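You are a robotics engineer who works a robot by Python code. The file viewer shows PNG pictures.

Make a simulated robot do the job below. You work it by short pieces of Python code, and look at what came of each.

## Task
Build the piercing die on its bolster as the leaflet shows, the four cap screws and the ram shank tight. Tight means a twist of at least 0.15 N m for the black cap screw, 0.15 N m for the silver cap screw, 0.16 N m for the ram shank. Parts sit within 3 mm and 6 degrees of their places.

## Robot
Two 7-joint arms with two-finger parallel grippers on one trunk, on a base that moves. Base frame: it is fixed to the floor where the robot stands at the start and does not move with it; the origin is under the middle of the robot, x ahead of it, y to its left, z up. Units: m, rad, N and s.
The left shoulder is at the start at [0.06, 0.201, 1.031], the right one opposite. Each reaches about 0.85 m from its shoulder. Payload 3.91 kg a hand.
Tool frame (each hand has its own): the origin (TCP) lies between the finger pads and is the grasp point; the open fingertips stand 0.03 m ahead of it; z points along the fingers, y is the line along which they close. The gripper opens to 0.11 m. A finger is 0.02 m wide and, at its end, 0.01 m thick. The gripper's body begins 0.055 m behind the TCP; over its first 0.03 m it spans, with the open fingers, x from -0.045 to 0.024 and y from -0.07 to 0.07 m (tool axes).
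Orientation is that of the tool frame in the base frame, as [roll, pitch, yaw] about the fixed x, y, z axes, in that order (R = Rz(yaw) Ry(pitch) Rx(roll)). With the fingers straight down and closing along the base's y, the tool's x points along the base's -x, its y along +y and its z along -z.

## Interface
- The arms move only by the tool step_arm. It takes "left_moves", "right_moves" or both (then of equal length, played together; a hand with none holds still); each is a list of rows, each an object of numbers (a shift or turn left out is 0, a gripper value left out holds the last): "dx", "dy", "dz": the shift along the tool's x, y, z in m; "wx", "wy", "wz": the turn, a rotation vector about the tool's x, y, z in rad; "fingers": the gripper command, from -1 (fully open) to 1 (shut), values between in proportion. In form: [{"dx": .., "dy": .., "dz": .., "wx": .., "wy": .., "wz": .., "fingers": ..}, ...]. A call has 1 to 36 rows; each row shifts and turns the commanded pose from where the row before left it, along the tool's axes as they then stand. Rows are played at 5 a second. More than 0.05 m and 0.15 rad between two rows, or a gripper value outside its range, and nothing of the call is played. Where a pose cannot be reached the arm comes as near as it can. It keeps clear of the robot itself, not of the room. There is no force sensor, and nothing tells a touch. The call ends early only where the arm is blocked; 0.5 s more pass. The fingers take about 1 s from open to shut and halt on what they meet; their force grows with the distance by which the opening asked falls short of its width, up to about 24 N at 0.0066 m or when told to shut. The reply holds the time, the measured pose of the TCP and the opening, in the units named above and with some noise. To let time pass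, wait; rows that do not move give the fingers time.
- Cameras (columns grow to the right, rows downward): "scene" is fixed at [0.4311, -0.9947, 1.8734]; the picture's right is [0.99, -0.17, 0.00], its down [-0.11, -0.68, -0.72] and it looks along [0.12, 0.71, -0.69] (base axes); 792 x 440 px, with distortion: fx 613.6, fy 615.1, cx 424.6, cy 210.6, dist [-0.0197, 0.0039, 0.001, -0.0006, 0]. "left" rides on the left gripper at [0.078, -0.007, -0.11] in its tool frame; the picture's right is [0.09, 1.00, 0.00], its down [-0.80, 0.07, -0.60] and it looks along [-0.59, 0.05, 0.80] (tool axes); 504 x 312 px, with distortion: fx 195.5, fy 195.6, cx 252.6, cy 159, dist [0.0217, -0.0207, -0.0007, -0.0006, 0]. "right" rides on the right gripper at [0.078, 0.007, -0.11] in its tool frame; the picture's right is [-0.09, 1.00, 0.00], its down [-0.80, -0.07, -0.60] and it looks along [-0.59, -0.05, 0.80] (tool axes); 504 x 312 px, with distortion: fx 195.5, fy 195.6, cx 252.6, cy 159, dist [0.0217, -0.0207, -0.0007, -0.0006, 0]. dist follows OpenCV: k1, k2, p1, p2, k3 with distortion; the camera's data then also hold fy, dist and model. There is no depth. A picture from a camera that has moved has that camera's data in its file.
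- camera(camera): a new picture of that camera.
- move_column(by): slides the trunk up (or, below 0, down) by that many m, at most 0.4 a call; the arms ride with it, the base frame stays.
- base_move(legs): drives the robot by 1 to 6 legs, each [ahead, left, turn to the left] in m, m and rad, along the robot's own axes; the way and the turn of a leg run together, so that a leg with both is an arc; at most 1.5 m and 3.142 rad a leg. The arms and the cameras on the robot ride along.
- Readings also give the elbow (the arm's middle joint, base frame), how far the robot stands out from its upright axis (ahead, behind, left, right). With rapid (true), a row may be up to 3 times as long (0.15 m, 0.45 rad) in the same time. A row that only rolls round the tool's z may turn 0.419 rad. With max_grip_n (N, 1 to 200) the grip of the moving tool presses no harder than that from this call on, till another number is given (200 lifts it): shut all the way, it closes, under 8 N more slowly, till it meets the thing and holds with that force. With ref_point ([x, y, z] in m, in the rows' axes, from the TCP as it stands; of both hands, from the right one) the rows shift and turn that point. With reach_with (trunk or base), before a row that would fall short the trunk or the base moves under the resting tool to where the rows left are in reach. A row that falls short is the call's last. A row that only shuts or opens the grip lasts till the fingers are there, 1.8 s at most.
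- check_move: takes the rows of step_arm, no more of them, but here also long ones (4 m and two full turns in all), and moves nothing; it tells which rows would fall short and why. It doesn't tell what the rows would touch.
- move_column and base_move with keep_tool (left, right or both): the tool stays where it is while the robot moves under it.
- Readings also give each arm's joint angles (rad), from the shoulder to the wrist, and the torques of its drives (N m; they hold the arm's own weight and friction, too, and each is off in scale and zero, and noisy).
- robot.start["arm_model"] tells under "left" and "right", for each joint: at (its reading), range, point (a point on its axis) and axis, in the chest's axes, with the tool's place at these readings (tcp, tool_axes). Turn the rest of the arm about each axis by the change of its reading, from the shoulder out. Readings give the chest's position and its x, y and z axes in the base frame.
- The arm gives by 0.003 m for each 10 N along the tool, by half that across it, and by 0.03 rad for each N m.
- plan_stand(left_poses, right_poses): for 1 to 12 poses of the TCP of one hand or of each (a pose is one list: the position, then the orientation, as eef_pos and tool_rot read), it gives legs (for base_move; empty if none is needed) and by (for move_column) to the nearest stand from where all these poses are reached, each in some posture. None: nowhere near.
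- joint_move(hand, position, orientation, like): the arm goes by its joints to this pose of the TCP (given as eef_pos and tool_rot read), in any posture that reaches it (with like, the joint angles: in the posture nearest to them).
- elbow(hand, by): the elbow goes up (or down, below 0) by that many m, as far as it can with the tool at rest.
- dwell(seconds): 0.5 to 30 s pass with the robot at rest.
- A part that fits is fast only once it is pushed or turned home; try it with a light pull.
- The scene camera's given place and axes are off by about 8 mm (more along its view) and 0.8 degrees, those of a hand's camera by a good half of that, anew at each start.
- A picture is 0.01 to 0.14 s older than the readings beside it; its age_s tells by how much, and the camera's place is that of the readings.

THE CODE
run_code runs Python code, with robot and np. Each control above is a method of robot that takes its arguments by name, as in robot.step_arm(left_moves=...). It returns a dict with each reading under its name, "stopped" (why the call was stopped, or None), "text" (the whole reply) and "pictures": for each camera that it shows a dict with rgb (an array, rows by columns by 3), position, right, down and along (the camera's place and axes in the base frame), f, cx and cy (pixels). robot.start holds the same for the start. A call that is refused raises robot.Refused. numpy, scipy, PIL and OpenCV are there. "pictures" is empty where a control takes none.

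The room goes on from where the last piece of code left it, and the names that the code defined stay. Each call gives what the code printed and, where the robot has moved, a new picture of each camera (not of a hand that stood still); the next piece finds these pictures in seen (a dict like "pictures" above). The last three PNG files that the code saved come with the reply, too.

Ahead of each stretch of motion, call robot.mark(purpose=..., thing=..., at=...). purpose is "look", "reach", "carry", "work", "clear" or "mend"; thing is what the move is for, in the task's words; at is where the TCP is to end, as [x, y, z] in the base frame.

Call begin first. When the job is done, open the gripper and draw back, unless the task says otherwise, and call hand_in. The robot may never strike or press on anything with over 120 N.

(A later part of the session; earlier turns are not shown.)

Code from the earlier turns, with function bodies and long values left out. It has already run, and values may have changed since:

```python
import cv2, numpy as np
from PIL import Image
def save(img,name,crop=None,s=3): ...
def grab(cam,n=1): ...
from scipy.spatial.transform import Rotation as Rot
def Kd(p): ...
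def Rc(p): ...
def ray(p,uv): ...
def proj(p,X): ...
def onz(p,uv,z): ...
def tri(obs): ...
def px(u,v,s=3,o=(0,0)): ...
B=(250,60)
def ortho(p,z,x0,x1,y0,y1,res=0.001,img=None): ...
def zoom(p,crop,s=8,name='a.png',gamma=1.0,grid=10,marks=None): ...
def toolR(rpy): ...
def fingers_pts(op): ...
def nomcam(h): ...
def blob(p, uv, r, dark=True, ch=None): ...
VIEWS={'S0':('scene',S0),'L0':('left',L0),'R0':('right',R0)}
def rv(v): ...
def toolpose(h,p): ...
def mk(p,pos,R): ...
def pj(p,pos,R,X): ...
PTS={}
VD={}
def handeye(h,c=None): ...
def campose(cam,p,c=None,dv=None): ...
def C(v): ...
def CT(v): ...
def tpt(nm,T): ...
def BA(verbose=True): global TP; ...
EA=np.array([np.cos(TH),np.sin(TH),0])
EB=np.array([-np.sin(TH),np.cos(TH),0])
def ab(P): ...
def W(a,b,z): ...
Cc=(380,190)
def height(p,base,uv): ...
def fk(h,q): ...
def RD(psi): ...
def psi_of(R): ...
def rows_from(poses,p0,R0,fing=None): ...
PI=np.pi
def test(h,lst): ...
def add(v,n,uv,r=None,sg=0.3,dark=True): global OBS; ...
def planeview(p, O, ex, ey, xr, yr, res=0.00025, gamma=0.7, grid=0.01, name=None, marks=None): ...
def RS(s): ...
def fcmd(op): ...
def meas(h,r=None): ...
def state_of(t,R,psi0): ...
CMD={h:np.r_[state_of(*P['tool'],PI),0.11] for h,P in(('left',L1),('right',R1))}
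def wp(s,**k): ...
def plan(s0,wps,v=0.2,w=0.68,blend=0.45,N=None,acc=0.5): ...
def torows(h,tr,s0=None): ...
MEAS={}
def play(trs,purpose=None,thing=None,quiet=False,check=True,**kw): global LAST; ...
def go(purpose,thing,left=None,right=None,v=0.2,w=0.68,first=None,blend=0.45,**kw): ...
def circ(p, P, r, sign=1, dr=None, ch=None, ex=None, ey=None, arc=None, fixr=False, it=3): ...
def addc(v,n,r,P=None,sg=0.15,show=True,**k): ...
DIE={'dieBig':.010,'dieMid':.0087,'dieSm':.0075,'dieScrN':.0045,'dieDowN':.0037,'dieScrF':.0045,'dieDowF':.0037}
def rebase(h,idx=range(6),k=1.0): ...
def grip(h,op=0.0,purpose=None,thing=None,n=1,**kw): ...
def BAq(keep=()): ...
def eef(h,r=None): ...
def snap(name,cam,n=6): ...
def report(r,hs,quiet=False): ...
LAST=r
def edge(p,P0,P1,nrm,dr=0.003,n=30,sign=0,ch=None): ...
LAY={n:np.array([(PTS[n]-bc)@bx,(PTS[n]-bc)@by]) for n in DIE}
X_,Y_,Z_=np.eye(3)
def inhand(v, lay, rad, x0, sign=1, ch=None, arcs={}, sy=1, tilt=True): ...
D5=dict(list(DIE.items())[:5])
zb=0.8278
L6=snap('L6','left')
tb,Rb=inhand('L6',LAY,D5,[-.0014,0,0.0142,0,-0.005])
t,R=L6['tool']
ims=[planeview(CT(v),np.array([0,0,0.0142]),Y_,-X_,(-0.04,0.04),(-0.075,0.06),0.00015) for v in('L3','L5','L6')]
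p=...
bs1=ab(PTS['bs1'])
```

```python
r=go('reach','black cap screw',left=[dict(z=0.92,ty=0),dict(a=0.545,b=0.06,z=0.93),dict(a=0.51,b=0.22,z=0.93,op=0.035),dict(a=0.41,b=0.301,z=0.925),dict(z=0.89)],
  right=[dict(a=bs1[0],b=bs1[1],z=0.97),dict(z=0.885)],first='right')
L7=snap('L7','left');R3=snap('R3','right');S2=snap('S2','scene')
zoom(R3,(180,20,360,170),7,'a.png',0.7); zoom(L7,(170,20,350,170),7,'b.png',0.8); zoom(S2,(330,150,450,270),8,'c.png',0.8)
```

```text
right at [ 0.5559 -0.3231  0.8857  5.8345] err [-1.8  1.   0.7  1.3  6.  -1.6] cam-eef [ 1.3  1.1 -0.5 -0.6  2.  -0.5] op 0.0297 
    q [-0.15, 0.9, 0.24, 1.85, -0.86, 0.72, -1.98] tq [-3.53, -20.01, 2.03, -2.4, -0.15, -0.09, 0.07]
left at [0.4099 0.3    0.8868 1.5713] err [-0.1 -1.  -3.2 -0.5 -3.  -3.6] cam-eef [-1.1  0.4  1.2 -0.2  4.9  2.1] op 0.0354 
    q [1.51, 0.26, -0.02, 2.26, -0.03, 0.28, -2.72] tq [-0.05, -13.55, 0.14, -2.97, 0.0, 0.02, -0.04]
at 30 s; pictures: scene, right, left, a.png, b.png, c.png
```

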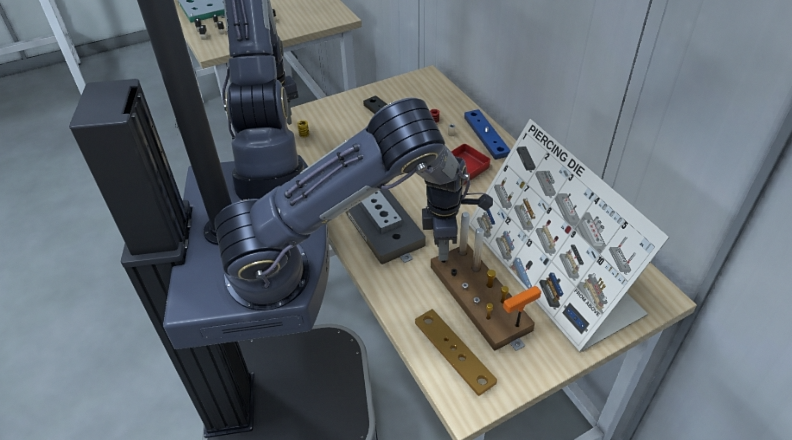

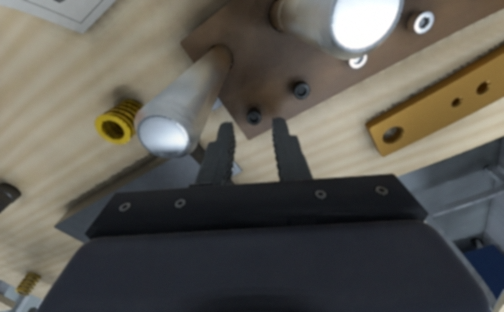

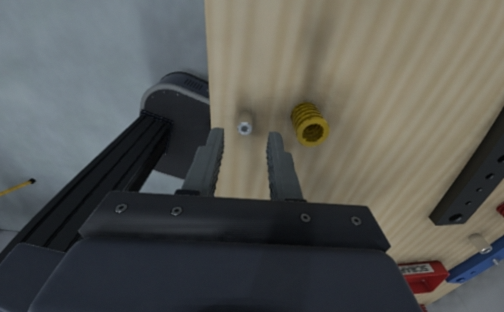

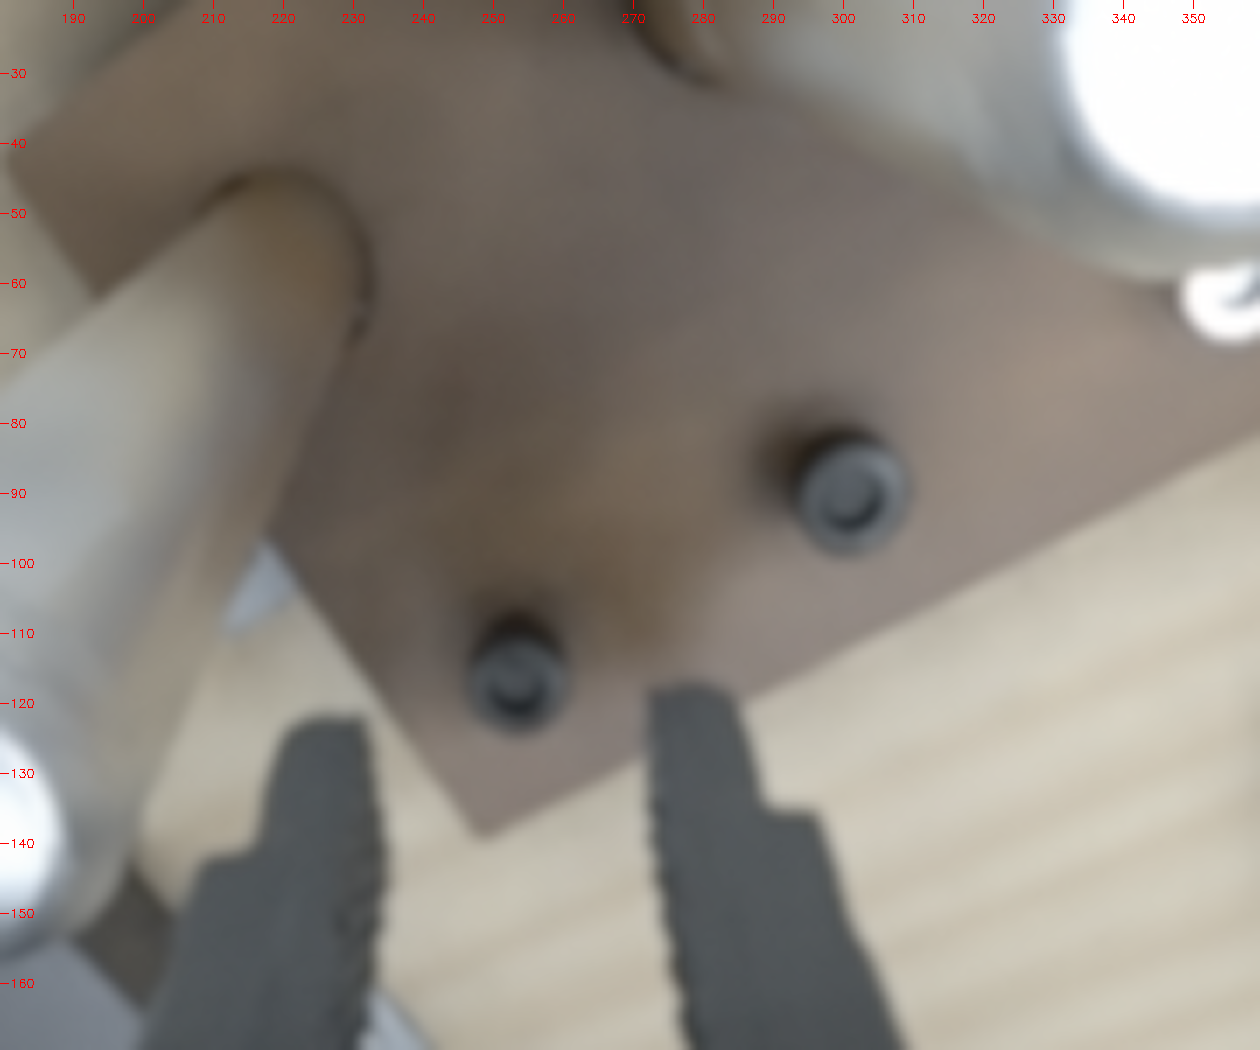

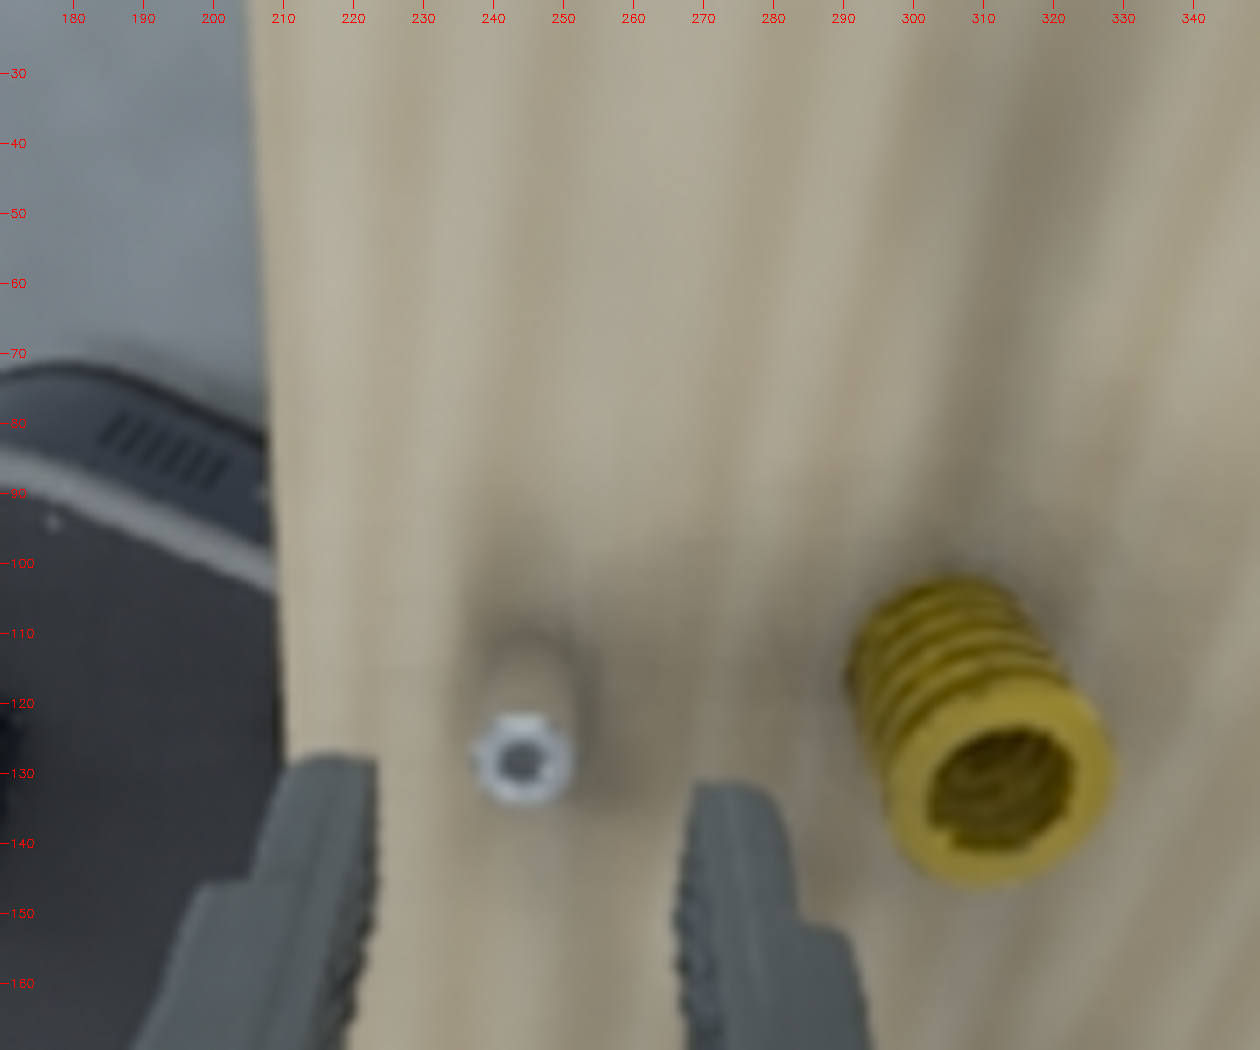

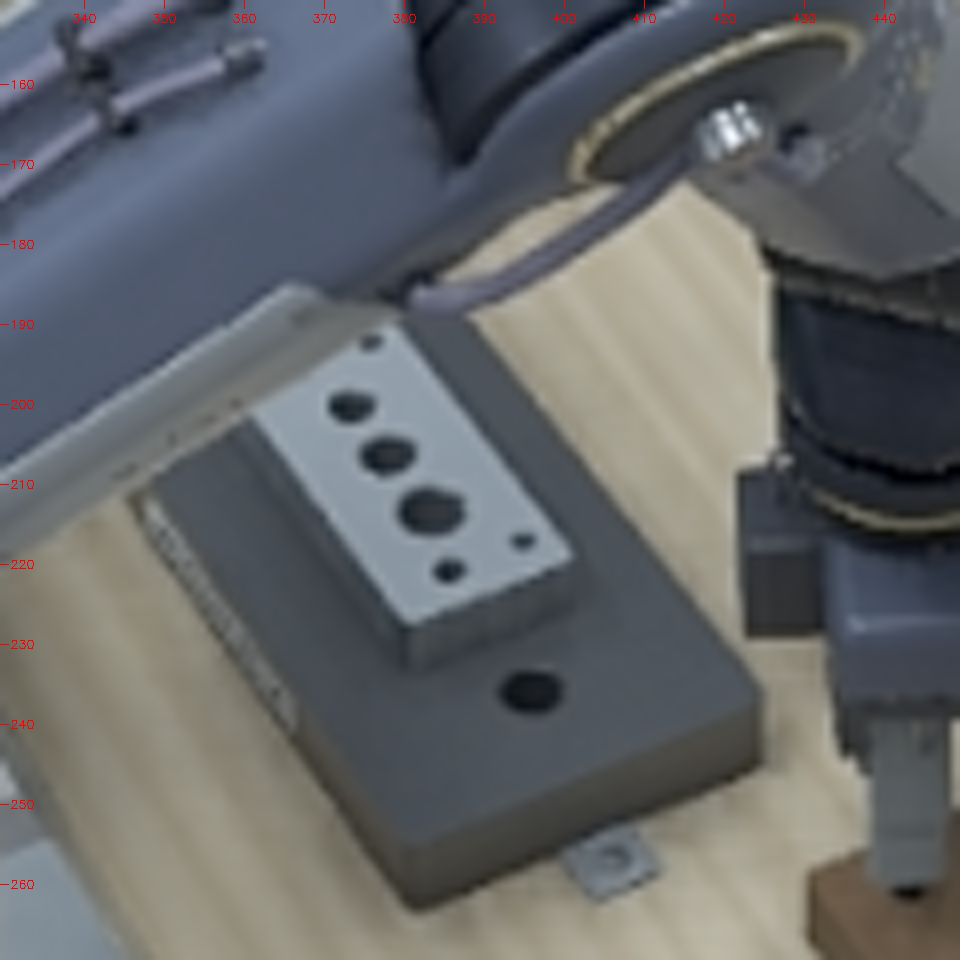

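```python
def setmean(p):
    (t1,R1_),(t2,R2_)=p['eef'],p['camtool']
    p['tool']=((t1+t2)/2,rv(Rot.from_matrix(R2_@R1_.T).as_rotvec()/2)@R1_)
for v,(cam,p) in VIEWS.items():
    if cam!='scene': setmean(p)
_snap=snap
def snap(name,cam,n=6):
    p=_snap(name,cam,n)
    if cam!='scene': setmean(p)
    return p
for n in('bs1','bs2'):
    addc('R3',n,0.0032,sign=1,dr=0.0012,sg=.25)
add('R3','bs1',(253.6,116.9),None,.25); add('R3','bs2',(301.1,90.7),None,.25)
addc('R3','ss2',0.0063,sign=-1,sg=.25)
addc('R3','ysp',0.009,ch=[1,1,-1.5],sg=.4)
for n,r in[('gL',.0095),('gMid',.0055),('gSm',.004)]: addc('R3',n,r,ch=[1,0,-.5],sg=.2)
addc('R3','pil1',0.0065,sign=-1,sg=1.0)
add('R3','rackC',(248.7,140.0),None,.4); add('R2','rackC',px(751,306),None,.5); add('S0','rackC',px(255,346,5,Cc),None,.5); add('L1','rackC',px(110,99),None,.7)
addc('L7','ysp1',0.009,ch=[1,1,-1.5],sg=.3)
add('L7','btnS',(244.2,128.2),4.5,.2); add('L3','btnS',px(1369,664),None,.5); add('L2','btnS',px(1253,534),None,.5); add('S0','btnS',px(163,370,5,B),None,.5)
add('L4','btn3',px(1329,549),None,.6); add('R1','btn3',(311.3,140.8),None,.6); add('L5','btn3',(488,198),None,1.5)
add('L4','holeL',proj(C('L4'),circ(C('L4'),W(0.5005,-0.0325,0.8278),0.0099,dr=0.0012,arc=[0.6,4.4],fixr=True)[0]),None,.3)
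for v in('L5','L6'):
    Q,rr,e=circ(C(v),W(0.4997,-0.033,0.8278),0.0099,dr=0.0014,arc=[PI-0.2,2*PI+0.2]); print(ab(Q),rr,e); add(v,'holeL',proj(C(v),Q),None,.3)
SIGV=np.array([6e-4]*3+[1.5e-3]*3)
BAq(('holeL','holeR','bs1','bs2','rackC','btnS','btn3','pil1','ysp1'))
for n in('bs1','bs2','btnS','btn3','holeL','holeR'): print(n,ab(PTS[n]))
planeview(C('R3'),PTS['bs1'],-EB,-EA,(-0.02,0.07),(-0.02,0.02),0.0001,name='a.png',marks=[(0,0,0.0063)])
```

```text
R3 bs1 shift [-0.05  0.08] dia 7.68 rms 0.35
R3 bs2 shift [ 0.12 -0.7 ] dia 7.54 rms 0.04
R3 ss2 shift [ 0.15 -0.43] dia 12.89 rms 0.08
R3 ysp shift [0.36 0.24] dia 18.27 rms 0.25
R3 gL shift [ 0.2 -0. ] dia 20.72 rms 0.23
R3 gMid shift [-0.1   0.53] dia 11.33 rms 0.49
R3 gSm shift [-0.06  0.65] dia 8.16 rms 0.43
R3 pil1 shift [0.38 0.74] dia 13.14 rms 0.49
L7 ysp1 shift [-0.29 -1.64] dia 18.56 rms 0.35
[ 0.4996 -0.033   0.8278] 0.010212405601958706 0.0002510559444207868
[ 0.4992 -0.0329  0.8278] 0.0103323021342788 0.0001584572956622574
L0 rms 0.23 [] [-0.1   0.16  0.76 -1.32 -0.5   0.1 ]
L1 rms 0.34 [] [ 0.07  0.14 -0.03 -0.01  0.12 -0.3 ]
L2 rms 0.14 [] [-0.33 -0.48 -0.25 -0.09  0.5   0.57]
L3 rms 0.14 [] [ 0.18 -0.95  0.62 -0.43 -0.56 -0.05]
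L4 rms 0.16 [] [-0.3  -0.44 -0.14 -0.27  0.59  0.2 ]
L5 rms 0.76 [] [-0.15  0.35  0.11  0.12 -0.18 -0.25]
L6 rms 0.05 [] [ 0.24  0.42  0.    0.09 -0.05 -0.19]
L7 rms 0.05 [] [ 0.32  0.71 -0.15  0.2  -0.09  0.12]
R0 rms 0.29 [] [-0.05 -0.18  0.08 -0.66 -0.49 -0.  ]
R1 rms 0.17 [] [-0.07  0.26 -0.29 -0.08  0.22  0.09]
R2 rms 0.26 [] [ 0.24  0.32 -0.46  0.53  0.15 -0.96]
R3 rms 0.17 [] [-0.04 -0.38 -0.1  -0.43 -0.39  1.66]
S0 rms 0.24 [] 
left tool [[-0.1, -0.2], [0.1, -0.1], [-0.2, 0.0], [-0.3, -0.0], [1.2, 0.4], [-0.4, 0.9], [-0.7, 2.0]]
right tool [[-0.2, 0.0], [-0.1, -0.1], [0.1, -0.1], [-0.1, 0.4], [0.7, -0.4], [0.0, -0.2], [1.1, -0.8], [-0.7, 2.9]]
scene [ -3.2 -12.6  -1.5  -5.3  -8.4  -6.9] +- [2.8 1.9 4.  2.  2.5 1.2]
left [ 8.1  6.3 -1.2  3.7 -6.6  4.8] +- [0.5 0.2 0.8 1.2 1.9 1.3]
right [-2.9 -1.2 -0.6 -4.7  2.1  1. ] +- [0.5 0.3 0.8 1.  1.6 1.3]
TP [ 0.0224 -0.0625  0.0253  0.0461  0.0092  0.03  ]
bs1 [ 0.6358 -0.1141  0.8347] [0.5 0.4 1.2]
bs2 [ 0.6509 -0.1562  0.8347] [0.5 0.5 1.2]
btn3 [0.8312 0.0935 0.8227] [2.9 1.  2.3]
btnS [0.2819 0.4172 0.8277] [0.5 0.5 1. ]
holeL [0.4805 0.1406 0.8285] [0.3 0.3 0.9]
holeR [ 0.541  -0.0241  0.8285] [0.4 0.5 0.9]
pil1 [ 0.6839 -0.0958  0.9471] [0.5 0.6 1.2]
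rackC [ 0.608  -0.1041  0.8244] [0.7 0.5 1.5]
ysp1 [0.3393 0.4451 0.8386] [0.5 0.4 0.9]
bs1 [ 0.5582 -0.325   0.8347]
bs2 [ 0.558  -0.3698  0.8347]
btnS [0.4078 0.2953 0.8277]
btn3 [ 0.8129 -0.197   0.8227]
holeL [ 0.4996 -0.0325  0.8285]
holeR [ 0.5    -0.208   0.8285]
at 30 s; pictures: a.png
```

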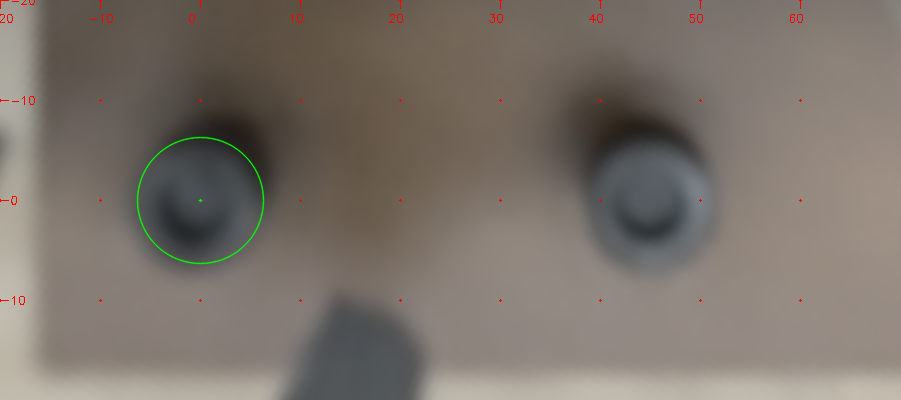

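```python
def tstate(v):
    cam,p=VIEWS[v]; t,R=p['tool']; d=VD.get(v,np.zeros(6)); return state_of(t+d[:3],rv(d[3:])@R,CMD[cam][3])
def rel(v,**k):
    # waypoint that brings the true pose of view v to the given values
    h=VIEWS[v][0]; s=tstate(v); o={}
    for n,x in k.items():
        i={'a':0,'b':1,'z':2,'psi':3,'ty':4,'tx':5,'op':6}[n]; o[n]=x if i==6 else CMD[h][i]+x-s[i]
    return o
print(tstate('R3'),CMD['right'])
w_=rel('R3',a=0.5575,b=-0.3251,z=0.858,ty=0,tx=0,op=0.024); print(w_)
r=go('reach','black cap screw',right=[w_],v=0.05)
R4=snap('R4','right'); zoom(R4,(190,90,320,190),9,'a.png',0.6,marks=[proj(CT('R4'),[0,0,z]) for z in(0.0233,0.03)])
```

```text
[ 0.5564 -0.3229  0.8853  5.8359  0.0074 -0.0022] [ 0.5578 -0.3241  0.885   5.8332  0.      0.      0.03  ]
{'a': np.float64(0.5588659066702407), 'b': np.float64(-0.3262823207626075), 'z': np.float64(0.857662583758421), 'ty': np.float64(-0.007409694476863866), 'tx': np.float64(0.002238418749932513), 'op': 0.024}
right at [ 0.5586 -0.3252  0.8565  5.8365] err [-0.3  1.1 -1.2  3.3 -1.6  4.4] cam-eef [-0.8 -0.7  1.  -1.6  3.3 -0.4] op 0.0245 
    q [-0.14, 0.97, 0.22, 1.82, -0.89, 0.67, -1.98] tq [-3.94, -21.57, 2.28, -1.78, -0.04, 0.0, 0.02]
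at 32 s; pictures: scene, right, a.png
```

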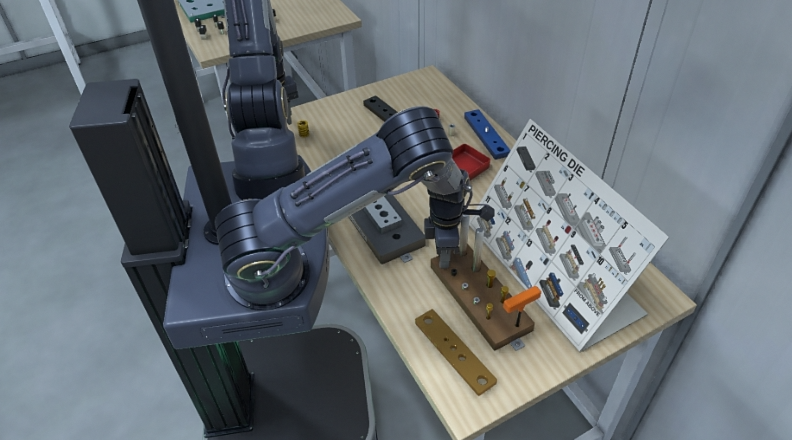

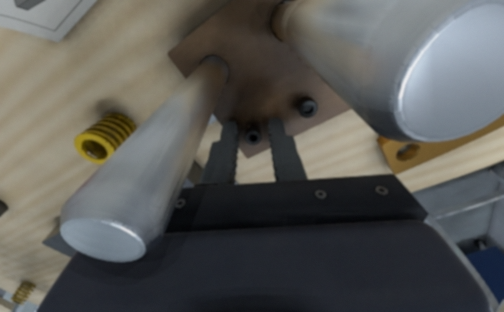

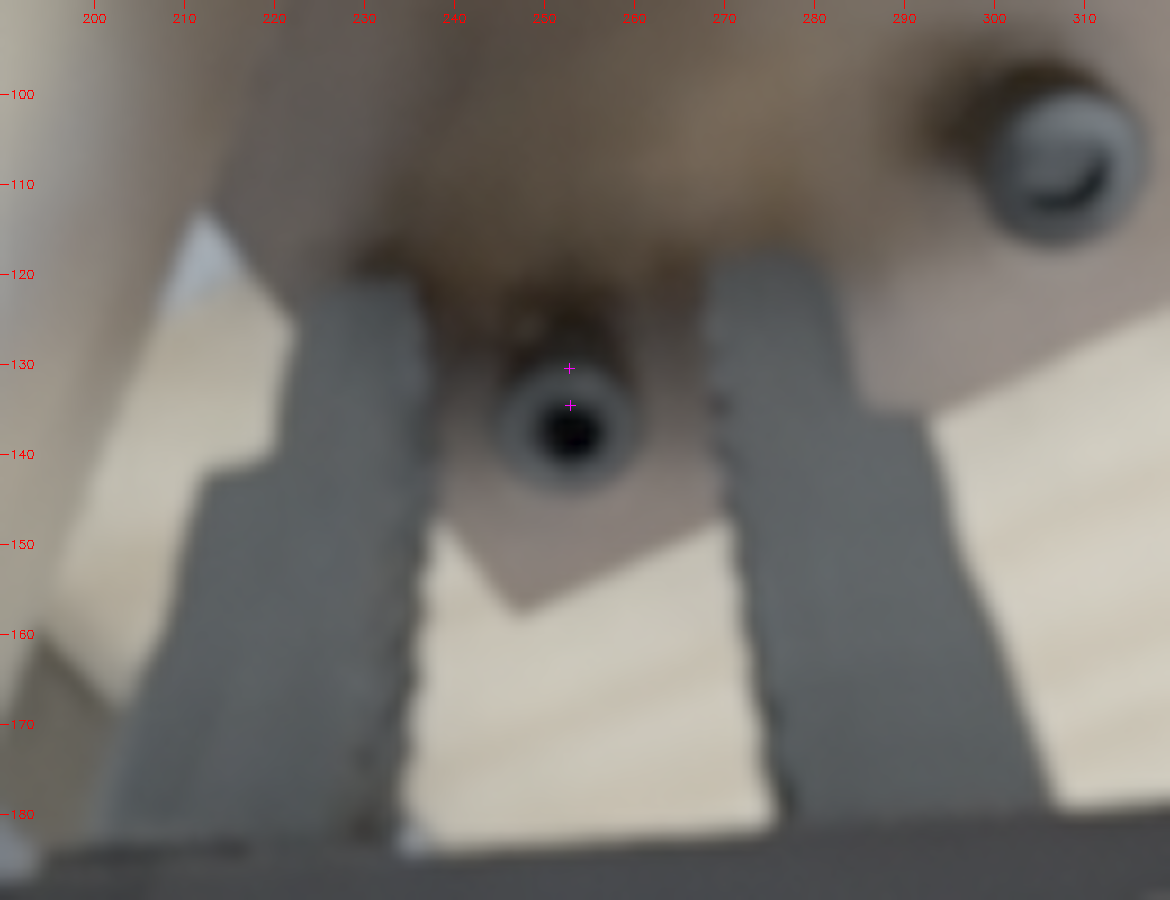

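```python
add('R3','bs1',proj(C('R3'),PTS['bs1']-0.0007*EA-0.0001*EB),None,.25); add('R3','bs2',proj(C('R3'),PTS['bs2']-0.0005*EA-0.0002*EB),None,.25)
add('R4','bs1',(252.8,137.1),None,.25); add('R4','bs2',(307.9,108.1),None,.25); add('R4','rackC',(247.4,158.3),None,.4)
addc('R4','ysp',0.009,ch=[1,1,-1.5],sg=.4)
addc('R4','pil1',0.0065,sign=0,sg=1.0,dr=0.001);addc('R4','pil2',0.0065,sign=0,sg=1.0,dr=0.001)
BAq(('bs1','bs2','rackC','pil1','pil2'))
def intool(v,P):
    cam,p=VIEWS[v]; t,R=p['tool']; d=VD.get(v,np.zeros(6)); return (rv(d[3:])@R).T@(P-t-d[:3])
print(intool('R4',PTS['bs1']),intool('R4',PTS['rackC']))
ims=[planeview(C(v),PTS['bs1'],-EB,-EA,(-0.02,0.06),(-0.02,0.02),0.0001,gamma=.6,marks=[(0,0,0.0063),(0.045,0,0.0063)]) for v in('R2','R3','R4')]
Image.fromarray(np.vstack(ims)).save('a.png')
```

```text
R4 ysp shift [-0.99 -0.25] dia 18.41 rms 0.28
R4 pil1 shift [-1.33  1.41] dia 14.66 rms 0.22
R4 pil2 shift [-1.2 -0.1] dia 13.90 rms 0.10
L0 rms 0.27 [] [-0.09  0.19  0.77 -1.31 -0.53  0.08]
L1 rms 0.32 [] [ 0.04  0.15  0.   -0.05  0.17 -0.37]
L2 rms 0.14 [] [-0.34 -0.51 -0.25 -0.1   0.51  0.57]
L3 rms 0.14 [] [ 0.18 -0.96  0.63 -0.44 -0.56 -0.03]
L4 rms 0.17 [] [-0.31 -0.47 -0.14 -0.29  0.6   0.22]
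L5 rms 0.76 [] [-0.18  0.31  0.11  0.11 -0.18 -0.22]
L6 rms 0.04 [] [ 0.21  0.37  0.    0.08 -0.04 -0.17]
L7 rms 0.05 [] [ 0.35  0.72 -0.14  0.2  -0.1   0.11]
R0 rms 0.29 [] [-0.06 -0.17  0.08 -0.7  -0.46  0.07]
R1 rms 0.18 [] [-0.09  0.24 -0.32 -0.07  0.32  0.17]
R2 rms 0.25 [] [ 0.03  0.28 -0.5   0.56  0.22 -0.67]
R3 rms 0.26 [] [-0.23 -0.3  -0.11 -0.77 -0.77  1.93]
R4 rms 0.18 [] [ 0.54  0.06  0.01  0.2   0.45 -0.69]
S0 rms 0.24 [] 
left tool [[-0.1, -0.2], [0.1, -0.1], [-0.2, 0.0], [-0.3, -0.0], [1.2, 0.4], [-0.3, 0.8], [-0.7, 2.1]]
right tool [[-0.2, 0.0], [-0.1, -0.1], [0.1, -0.1], [-0.1, 0.3], [0.8, -0.3], [0.0, -0.2], [1.2, -0.7], [-0.7, 2.9]]
scene [ -3.8 -12.3  -0.9  -5.6  -8.6  -7.1] +- [2.8 1.8 4.  1.9 2.4 1.2]
left [ 8.2  6.3 -1.2  4.  -6.8  5. ] +- [0.5 0.2 0.8 1.1 1.9 1.3]
right [-2.8 -1.2 -0.7 -4.7  2.   1.2] +- [0.4 0.3 0.8 1.  1.6 1.2]
TP [ 0.0226 -0.0627  0.0252  0.046   0.0092  0.03  ]
bs1 [ 0.6352 -0.1141  0.8353] [0.5 0.4 1.1]
bs2 [ 0.6508 -0.1564  0.8353] [0.5 0.4 1.1]
pil1 [ 0.6838 -0.096   0.9478] [0.5 0.5 0.9]
pil2 [ 0.7025 -0.148   0.9478] [0.5 0.5 0.9]
rackC [ 0.6079 -0.104   0.8245] [0.7 0.4 1.4]
[-0.0011 -0.0001  0.0217] [-0.0292 -0.0075  0.0327]
at 32 s; pictures: a.png
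```

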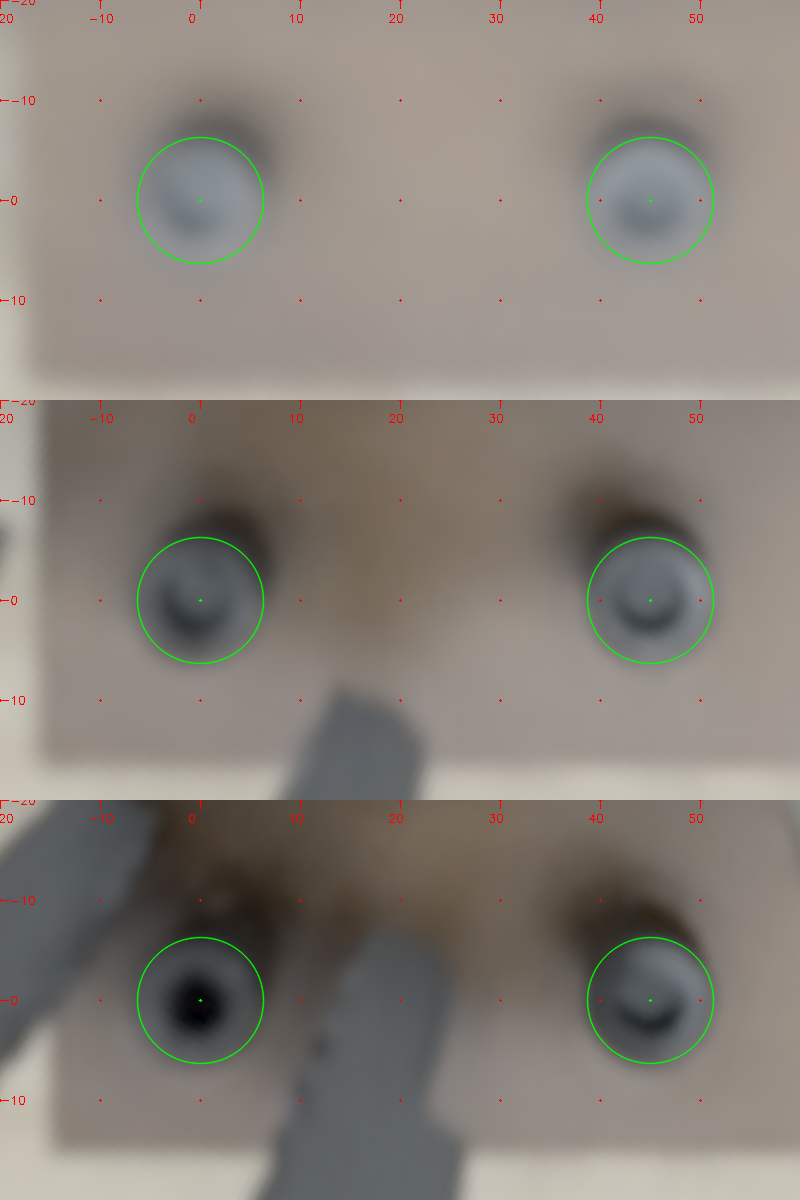

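```python
ps=CMD['right'][3]
s1=wp(CMD['right'],da=-0.001*np.cos(ps),db=-0.001*np.sin(ps),dz=0.0005,op=0.02)
r=play({'right':np.array([s1,s1,wp(s1,op=0)])},check=False)
R5=snap('R5','right')
r=go('carry','black cap screw',right=[dict(dz=0.05)],v=0.08)
R6=snap('R6','right')
a=zoom(R5,(215,85,295,165),9,None,0.6,marks=[proj(CT('R4'),[0,0,z]) for z in(0.022,0.03)])
b=zoom(R6,(215,85,295,165),9,None,0.6,marks=[proj(CT('R4'),[0,0,z]) for z in(0.022,0.03,0.04,0.05,0.06)])
Image.fromarray(np.hstack([a,b])).save('a.png')
S3=snap('S3','scene'); t,R=R6['tool']; zoom(S3,(415,205,485,285),12,'b.png',0.7,marks=[proj(C('S3'),t+R@[0,0,z]) for z in(0.022,0.03,0.04,0.05,0.06)])
```

```text
right at [ 0.5566 -0.3235  0.8585  5.8355] err [-1.4  2.4  0.3  2.3  4.4 -0.6] cam-eef [ 0.9 -1.4 -0.6 -3.5 -0.5  2. ] op 0.0125 
    q [-0.14, 0.96, 0.21, 1.83, -0.89, 0.67, -1.97] tq [-3.67, -20.35, 1.95, -2.02, -0.11, -0.06, 0.05]
right at [ 0.5568 -0.326   0.9077  5.8355] err [-1.2 -0.1 -0.5  2.3  4.4 -0.6] cam-eef [ 1.7  0.3  0.4 -1.7 -2.6  2.1] op 0.0125 
    q [-0.13, 0.85, 0.28, 1.84, -0.81, 0.78, -2.03] tq [-3.57, -20.39, 2.29, -2.25, -0.04, -0.03, 0.11]
at 35 s; pictures: scene, right, a.png, b.png
```

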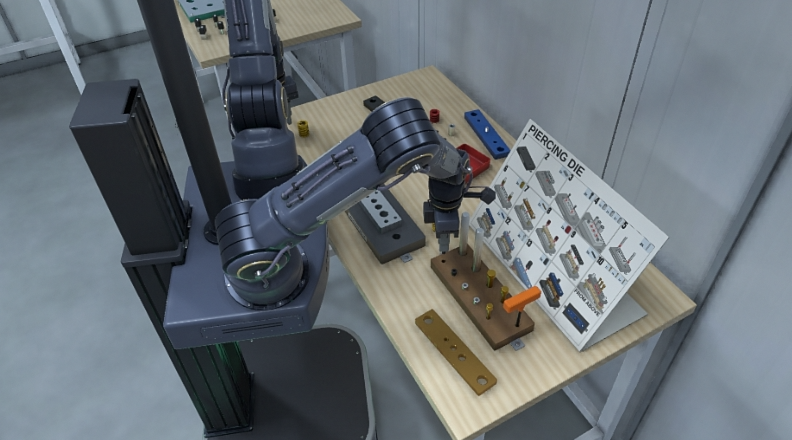

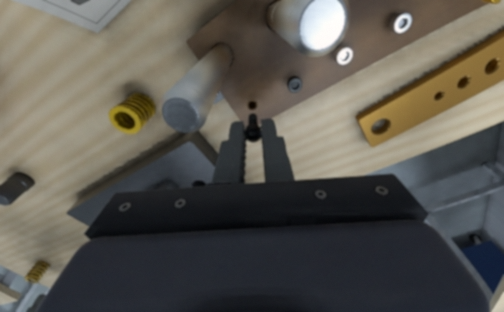

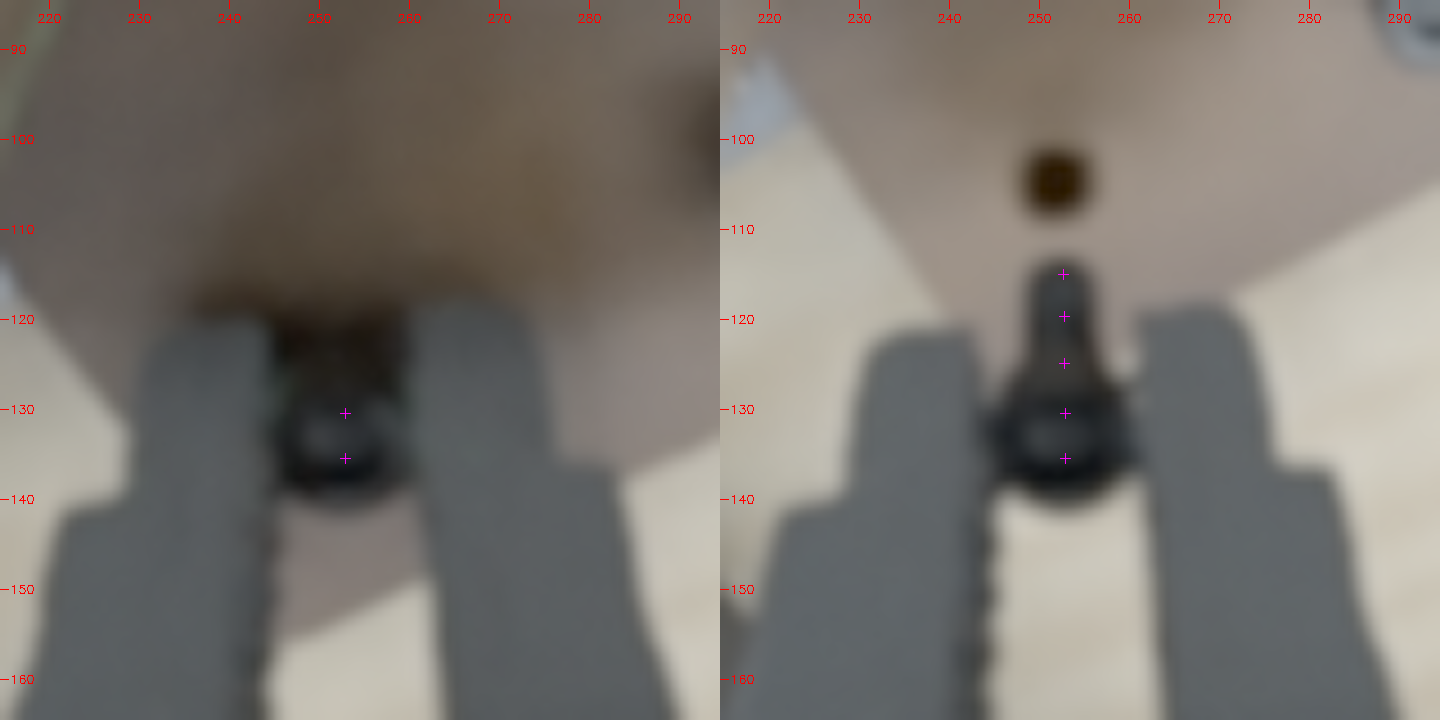

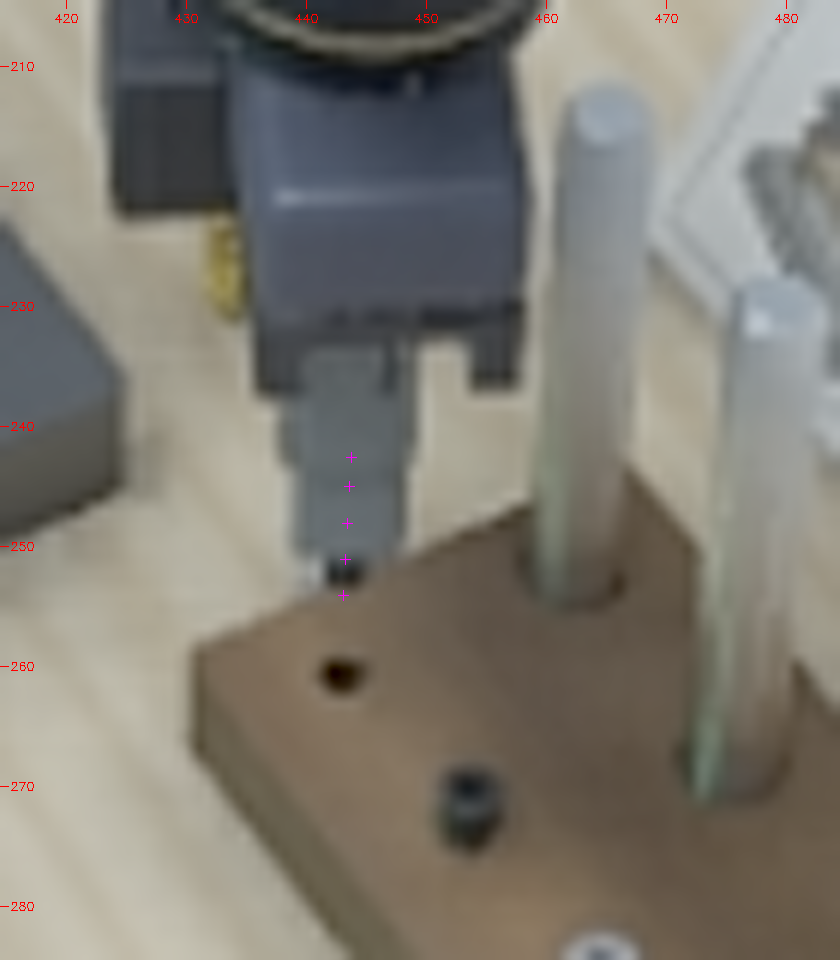

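```python
print(LAST['text'].split('right joints allow')[1][:60])
BC=np.array([0.4998,-0.1204]); ZB=0.8485
def blk(n): return W(BC[0]+LAY[n][1],BC[1]+LAY[n][0],ZB)
print({n:ab(blk(n)) for n in DIE})
tg=ab(blk('dieScrN'))
r=go('carry','black cap screw',right=[dict(z=0.93),dict(a=tg[0],b=tg[1],z=0.935,psi=7.2),dict(z=0.916)],blend=0.6)
print(LAST['text'].split('right joints allow')[1][:60])
R7=snap('R7','right'); zoom(R7,(170,50,370,190),6,'a.png',0.7,marks=[proj(C('R7'),blk(n)) for n in DIE])
```

```text
a turn about the tool's z of: [6.283, -1.222]
trunk travel 
{'dieBig': array([ 0.4999, -0.1451,  0.8485]), 'dieMid': array([ 0.4998, -0.1174,  0.8485]), 'dieSm': array([ 0.4997, -0.0935,  0.8485]), 'dieScrN': array([ 0.4927, -0.0706,  0.8485]), 'dieDowN': array([ 0.5179, -0.0705,  0.8485]), 'dieScrF': array([ 0.4928, -0.1703,  0.8485]), 'dieDowF': array([ 0.5178, -0.1702,  0.8485])}
right at [ 0.4905 -0.0704  0.9154  7.2005] err [-2.3  0.2 -0.6  0.5  2.4  1.4] cam-eef [ 0.3 -0.5  0.5 -1.7  3.2 -2.2] op 0.0125 
    q [-0.56, 1.15, 0.6, 1.74, -0.96, 0.97, -2.67] tq [-2.83, -21.63, 3.05, -2.25, -0.14, -0.13, 0.13]
 a turn about the tool's z of: [6.283, -0.349]
trunk travel
at 38 s; pictures: scene, right, a.png
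```

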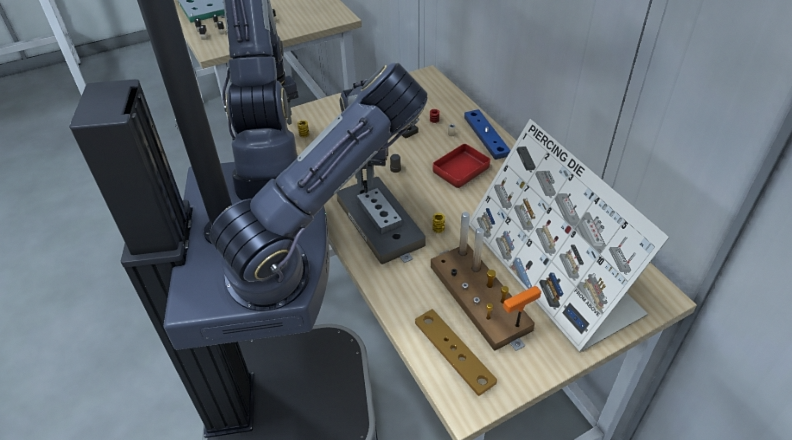

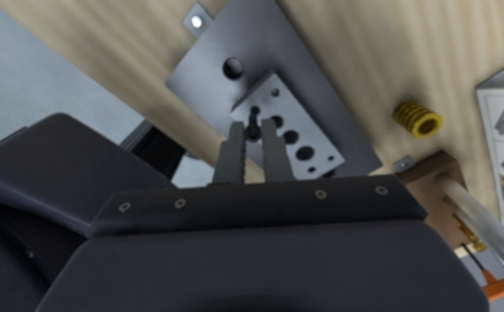

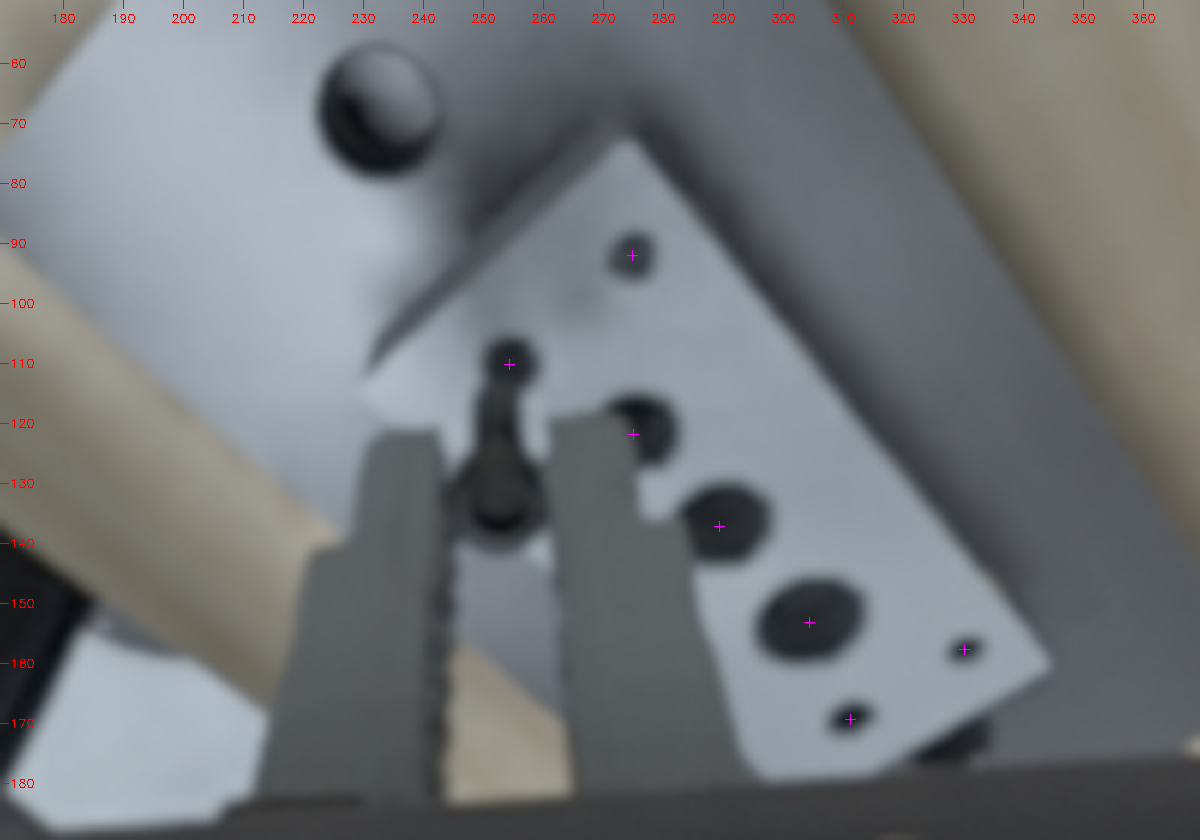

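```python
OFF=np.array([0.001,-0.0002])
def axis_off(ps,off): return np.array([off[0]*np.cos(ps)+off[1]*np.sin(ps),off[0]*np.sin(ps)-off[1]*np.cos(ps)])
o=axis_off(7.2,OFF)
w_=rel('R7',a=tg[0]-o[0],b=tg[1]-o[1],z=0.908,ty=0,tx=0); print(w_)
r=go('carry','black cap screw',right=[w_,dict(z=0.8835)],v=0.03)
R8=snap('R8','right'); zoom(R8,(200,70,330,170),9,'a.png',0.7,marks=[proj(C('R8'),blk(n)) for n in DIE])
```

```text
{'a': np.float64(0.4943882249317628), 'b': np.float64(-0.07147413601740303), 'z': np.float64(0.9083748038684831), 'ty': np.float64(-0.004008271806579973), 'tx': np.float64(-0.00024016048960577704)}
right at [ 0.4927 -0.0704  0.8838  7.2005] err [-1.7  1.1  0.3  0.5  5.   0.8] cam-eef [ 0.5  0.7 -0.2 -1.4  2.9 -1.7] op 0.012 
    q [-0.57, 1.21, 0.55, 1.73, -1.02, 0.9, -2.64] tq [-2.76, -22.01, 2.44, -2.55, -0.48, -0.01, 0.13]
at 40 s; pictures: scene, right, a.png
```

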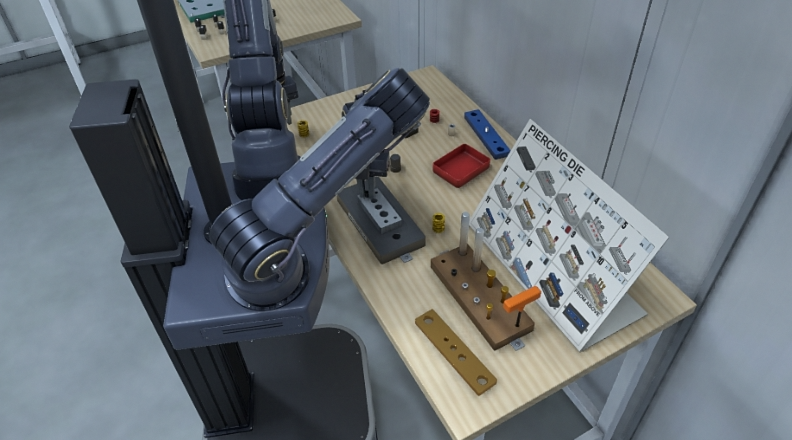

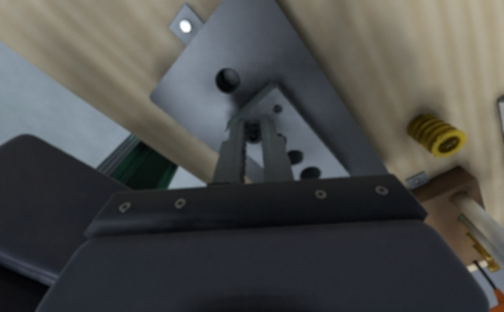

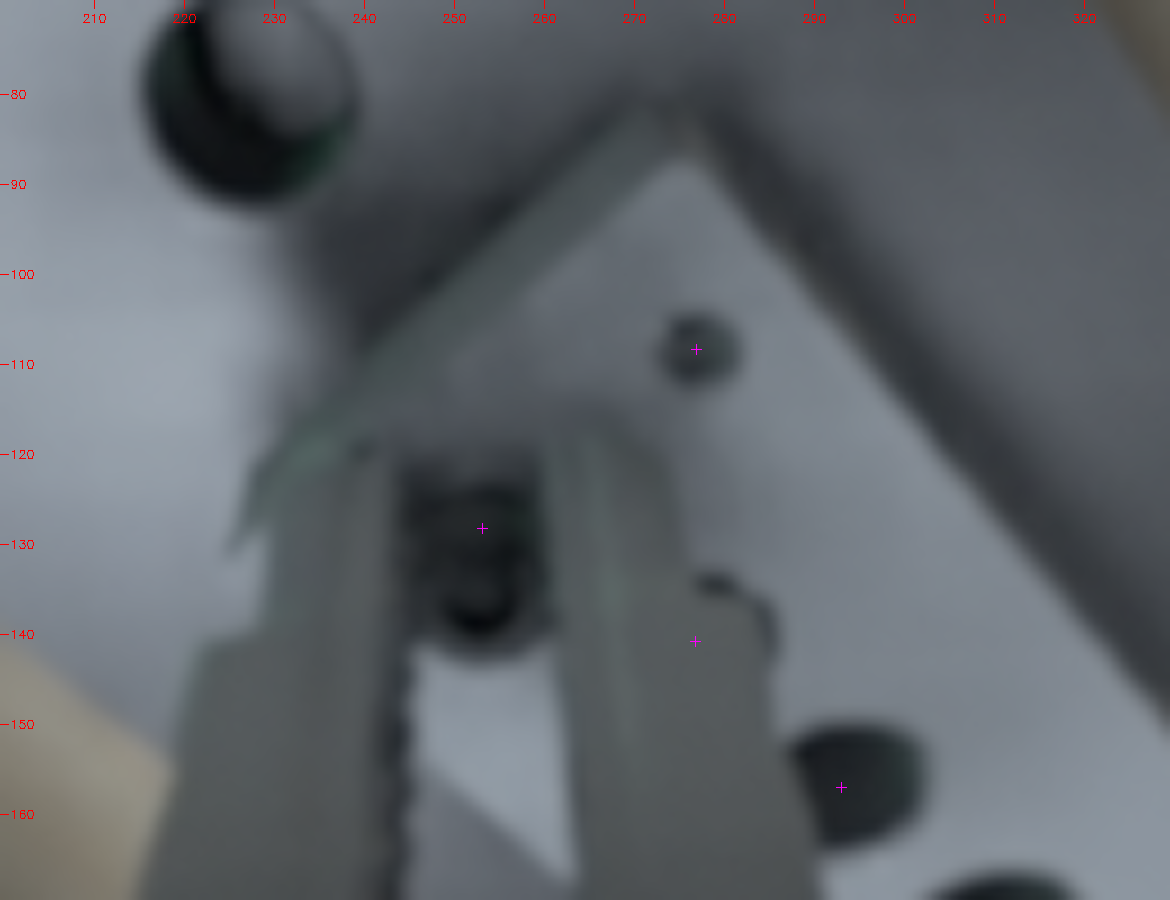

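```python
def twist(h,ang,dz=0,n=None,purpose='work',thing=None,quiet=True,**kw):
    # ang>0: clockwise seen from above
    n=n or int(np.ceil(abs(ang)/(0.14 if dz else 0.4)))
    tr=np.array([wp(CMD[h],dpsi=-ang*(i+1)/n,dz=dz*(i+1)/n) for i in range(n)])
    r=play({h:tr},purpose,thing,quiet=True,**kw)
    print('psi %.2f'%MEAS[h][3],'pos',MEAS[h][:3],'err',((MEAS[h]-CMD[h][:6])*1e3).round(1),'op',r[h+'_opening'],'q7',r[h+'_joint angles'][6],'tq',r[h+'_joint torques'])
    return r
ims=[zoom(R8,(225,105,285,155),7,None,0.55)]
for k in range(2):
    twist('right',1.1,-0.001,thing='black cap screw')
    p=snap('tmp','right'); ims.append(zoom(p,(225,105,285,155),7,None,0.55,marks=[proj(C('tmp'),blk('dieScrN'))]))
Image.fromarray(np.hstack(ims)).save('a.png')
```

```text
psi 6.10 pos [ 0.4929 -0.0707  0.8836] err [-1.5  0.7  1.1 -1.5  0.   4.8] op 0.0119 q7 -1.677 tq [-1.69, -23.02, -0.09, -2.65, -0.76, 0.55, 0.07]
psi 5.00 pos [ 0.494  -0.0716  0.8822] err [-0.4 -0.1  0.7 -4.5 -6.   4.8] op 0.0119 q7 -0.782 tq [-2.61, -21.11, 1.02, -2.47, 0.05, -0.19, 0.0]
at 44 s; pictures: scene, right, a.png
```

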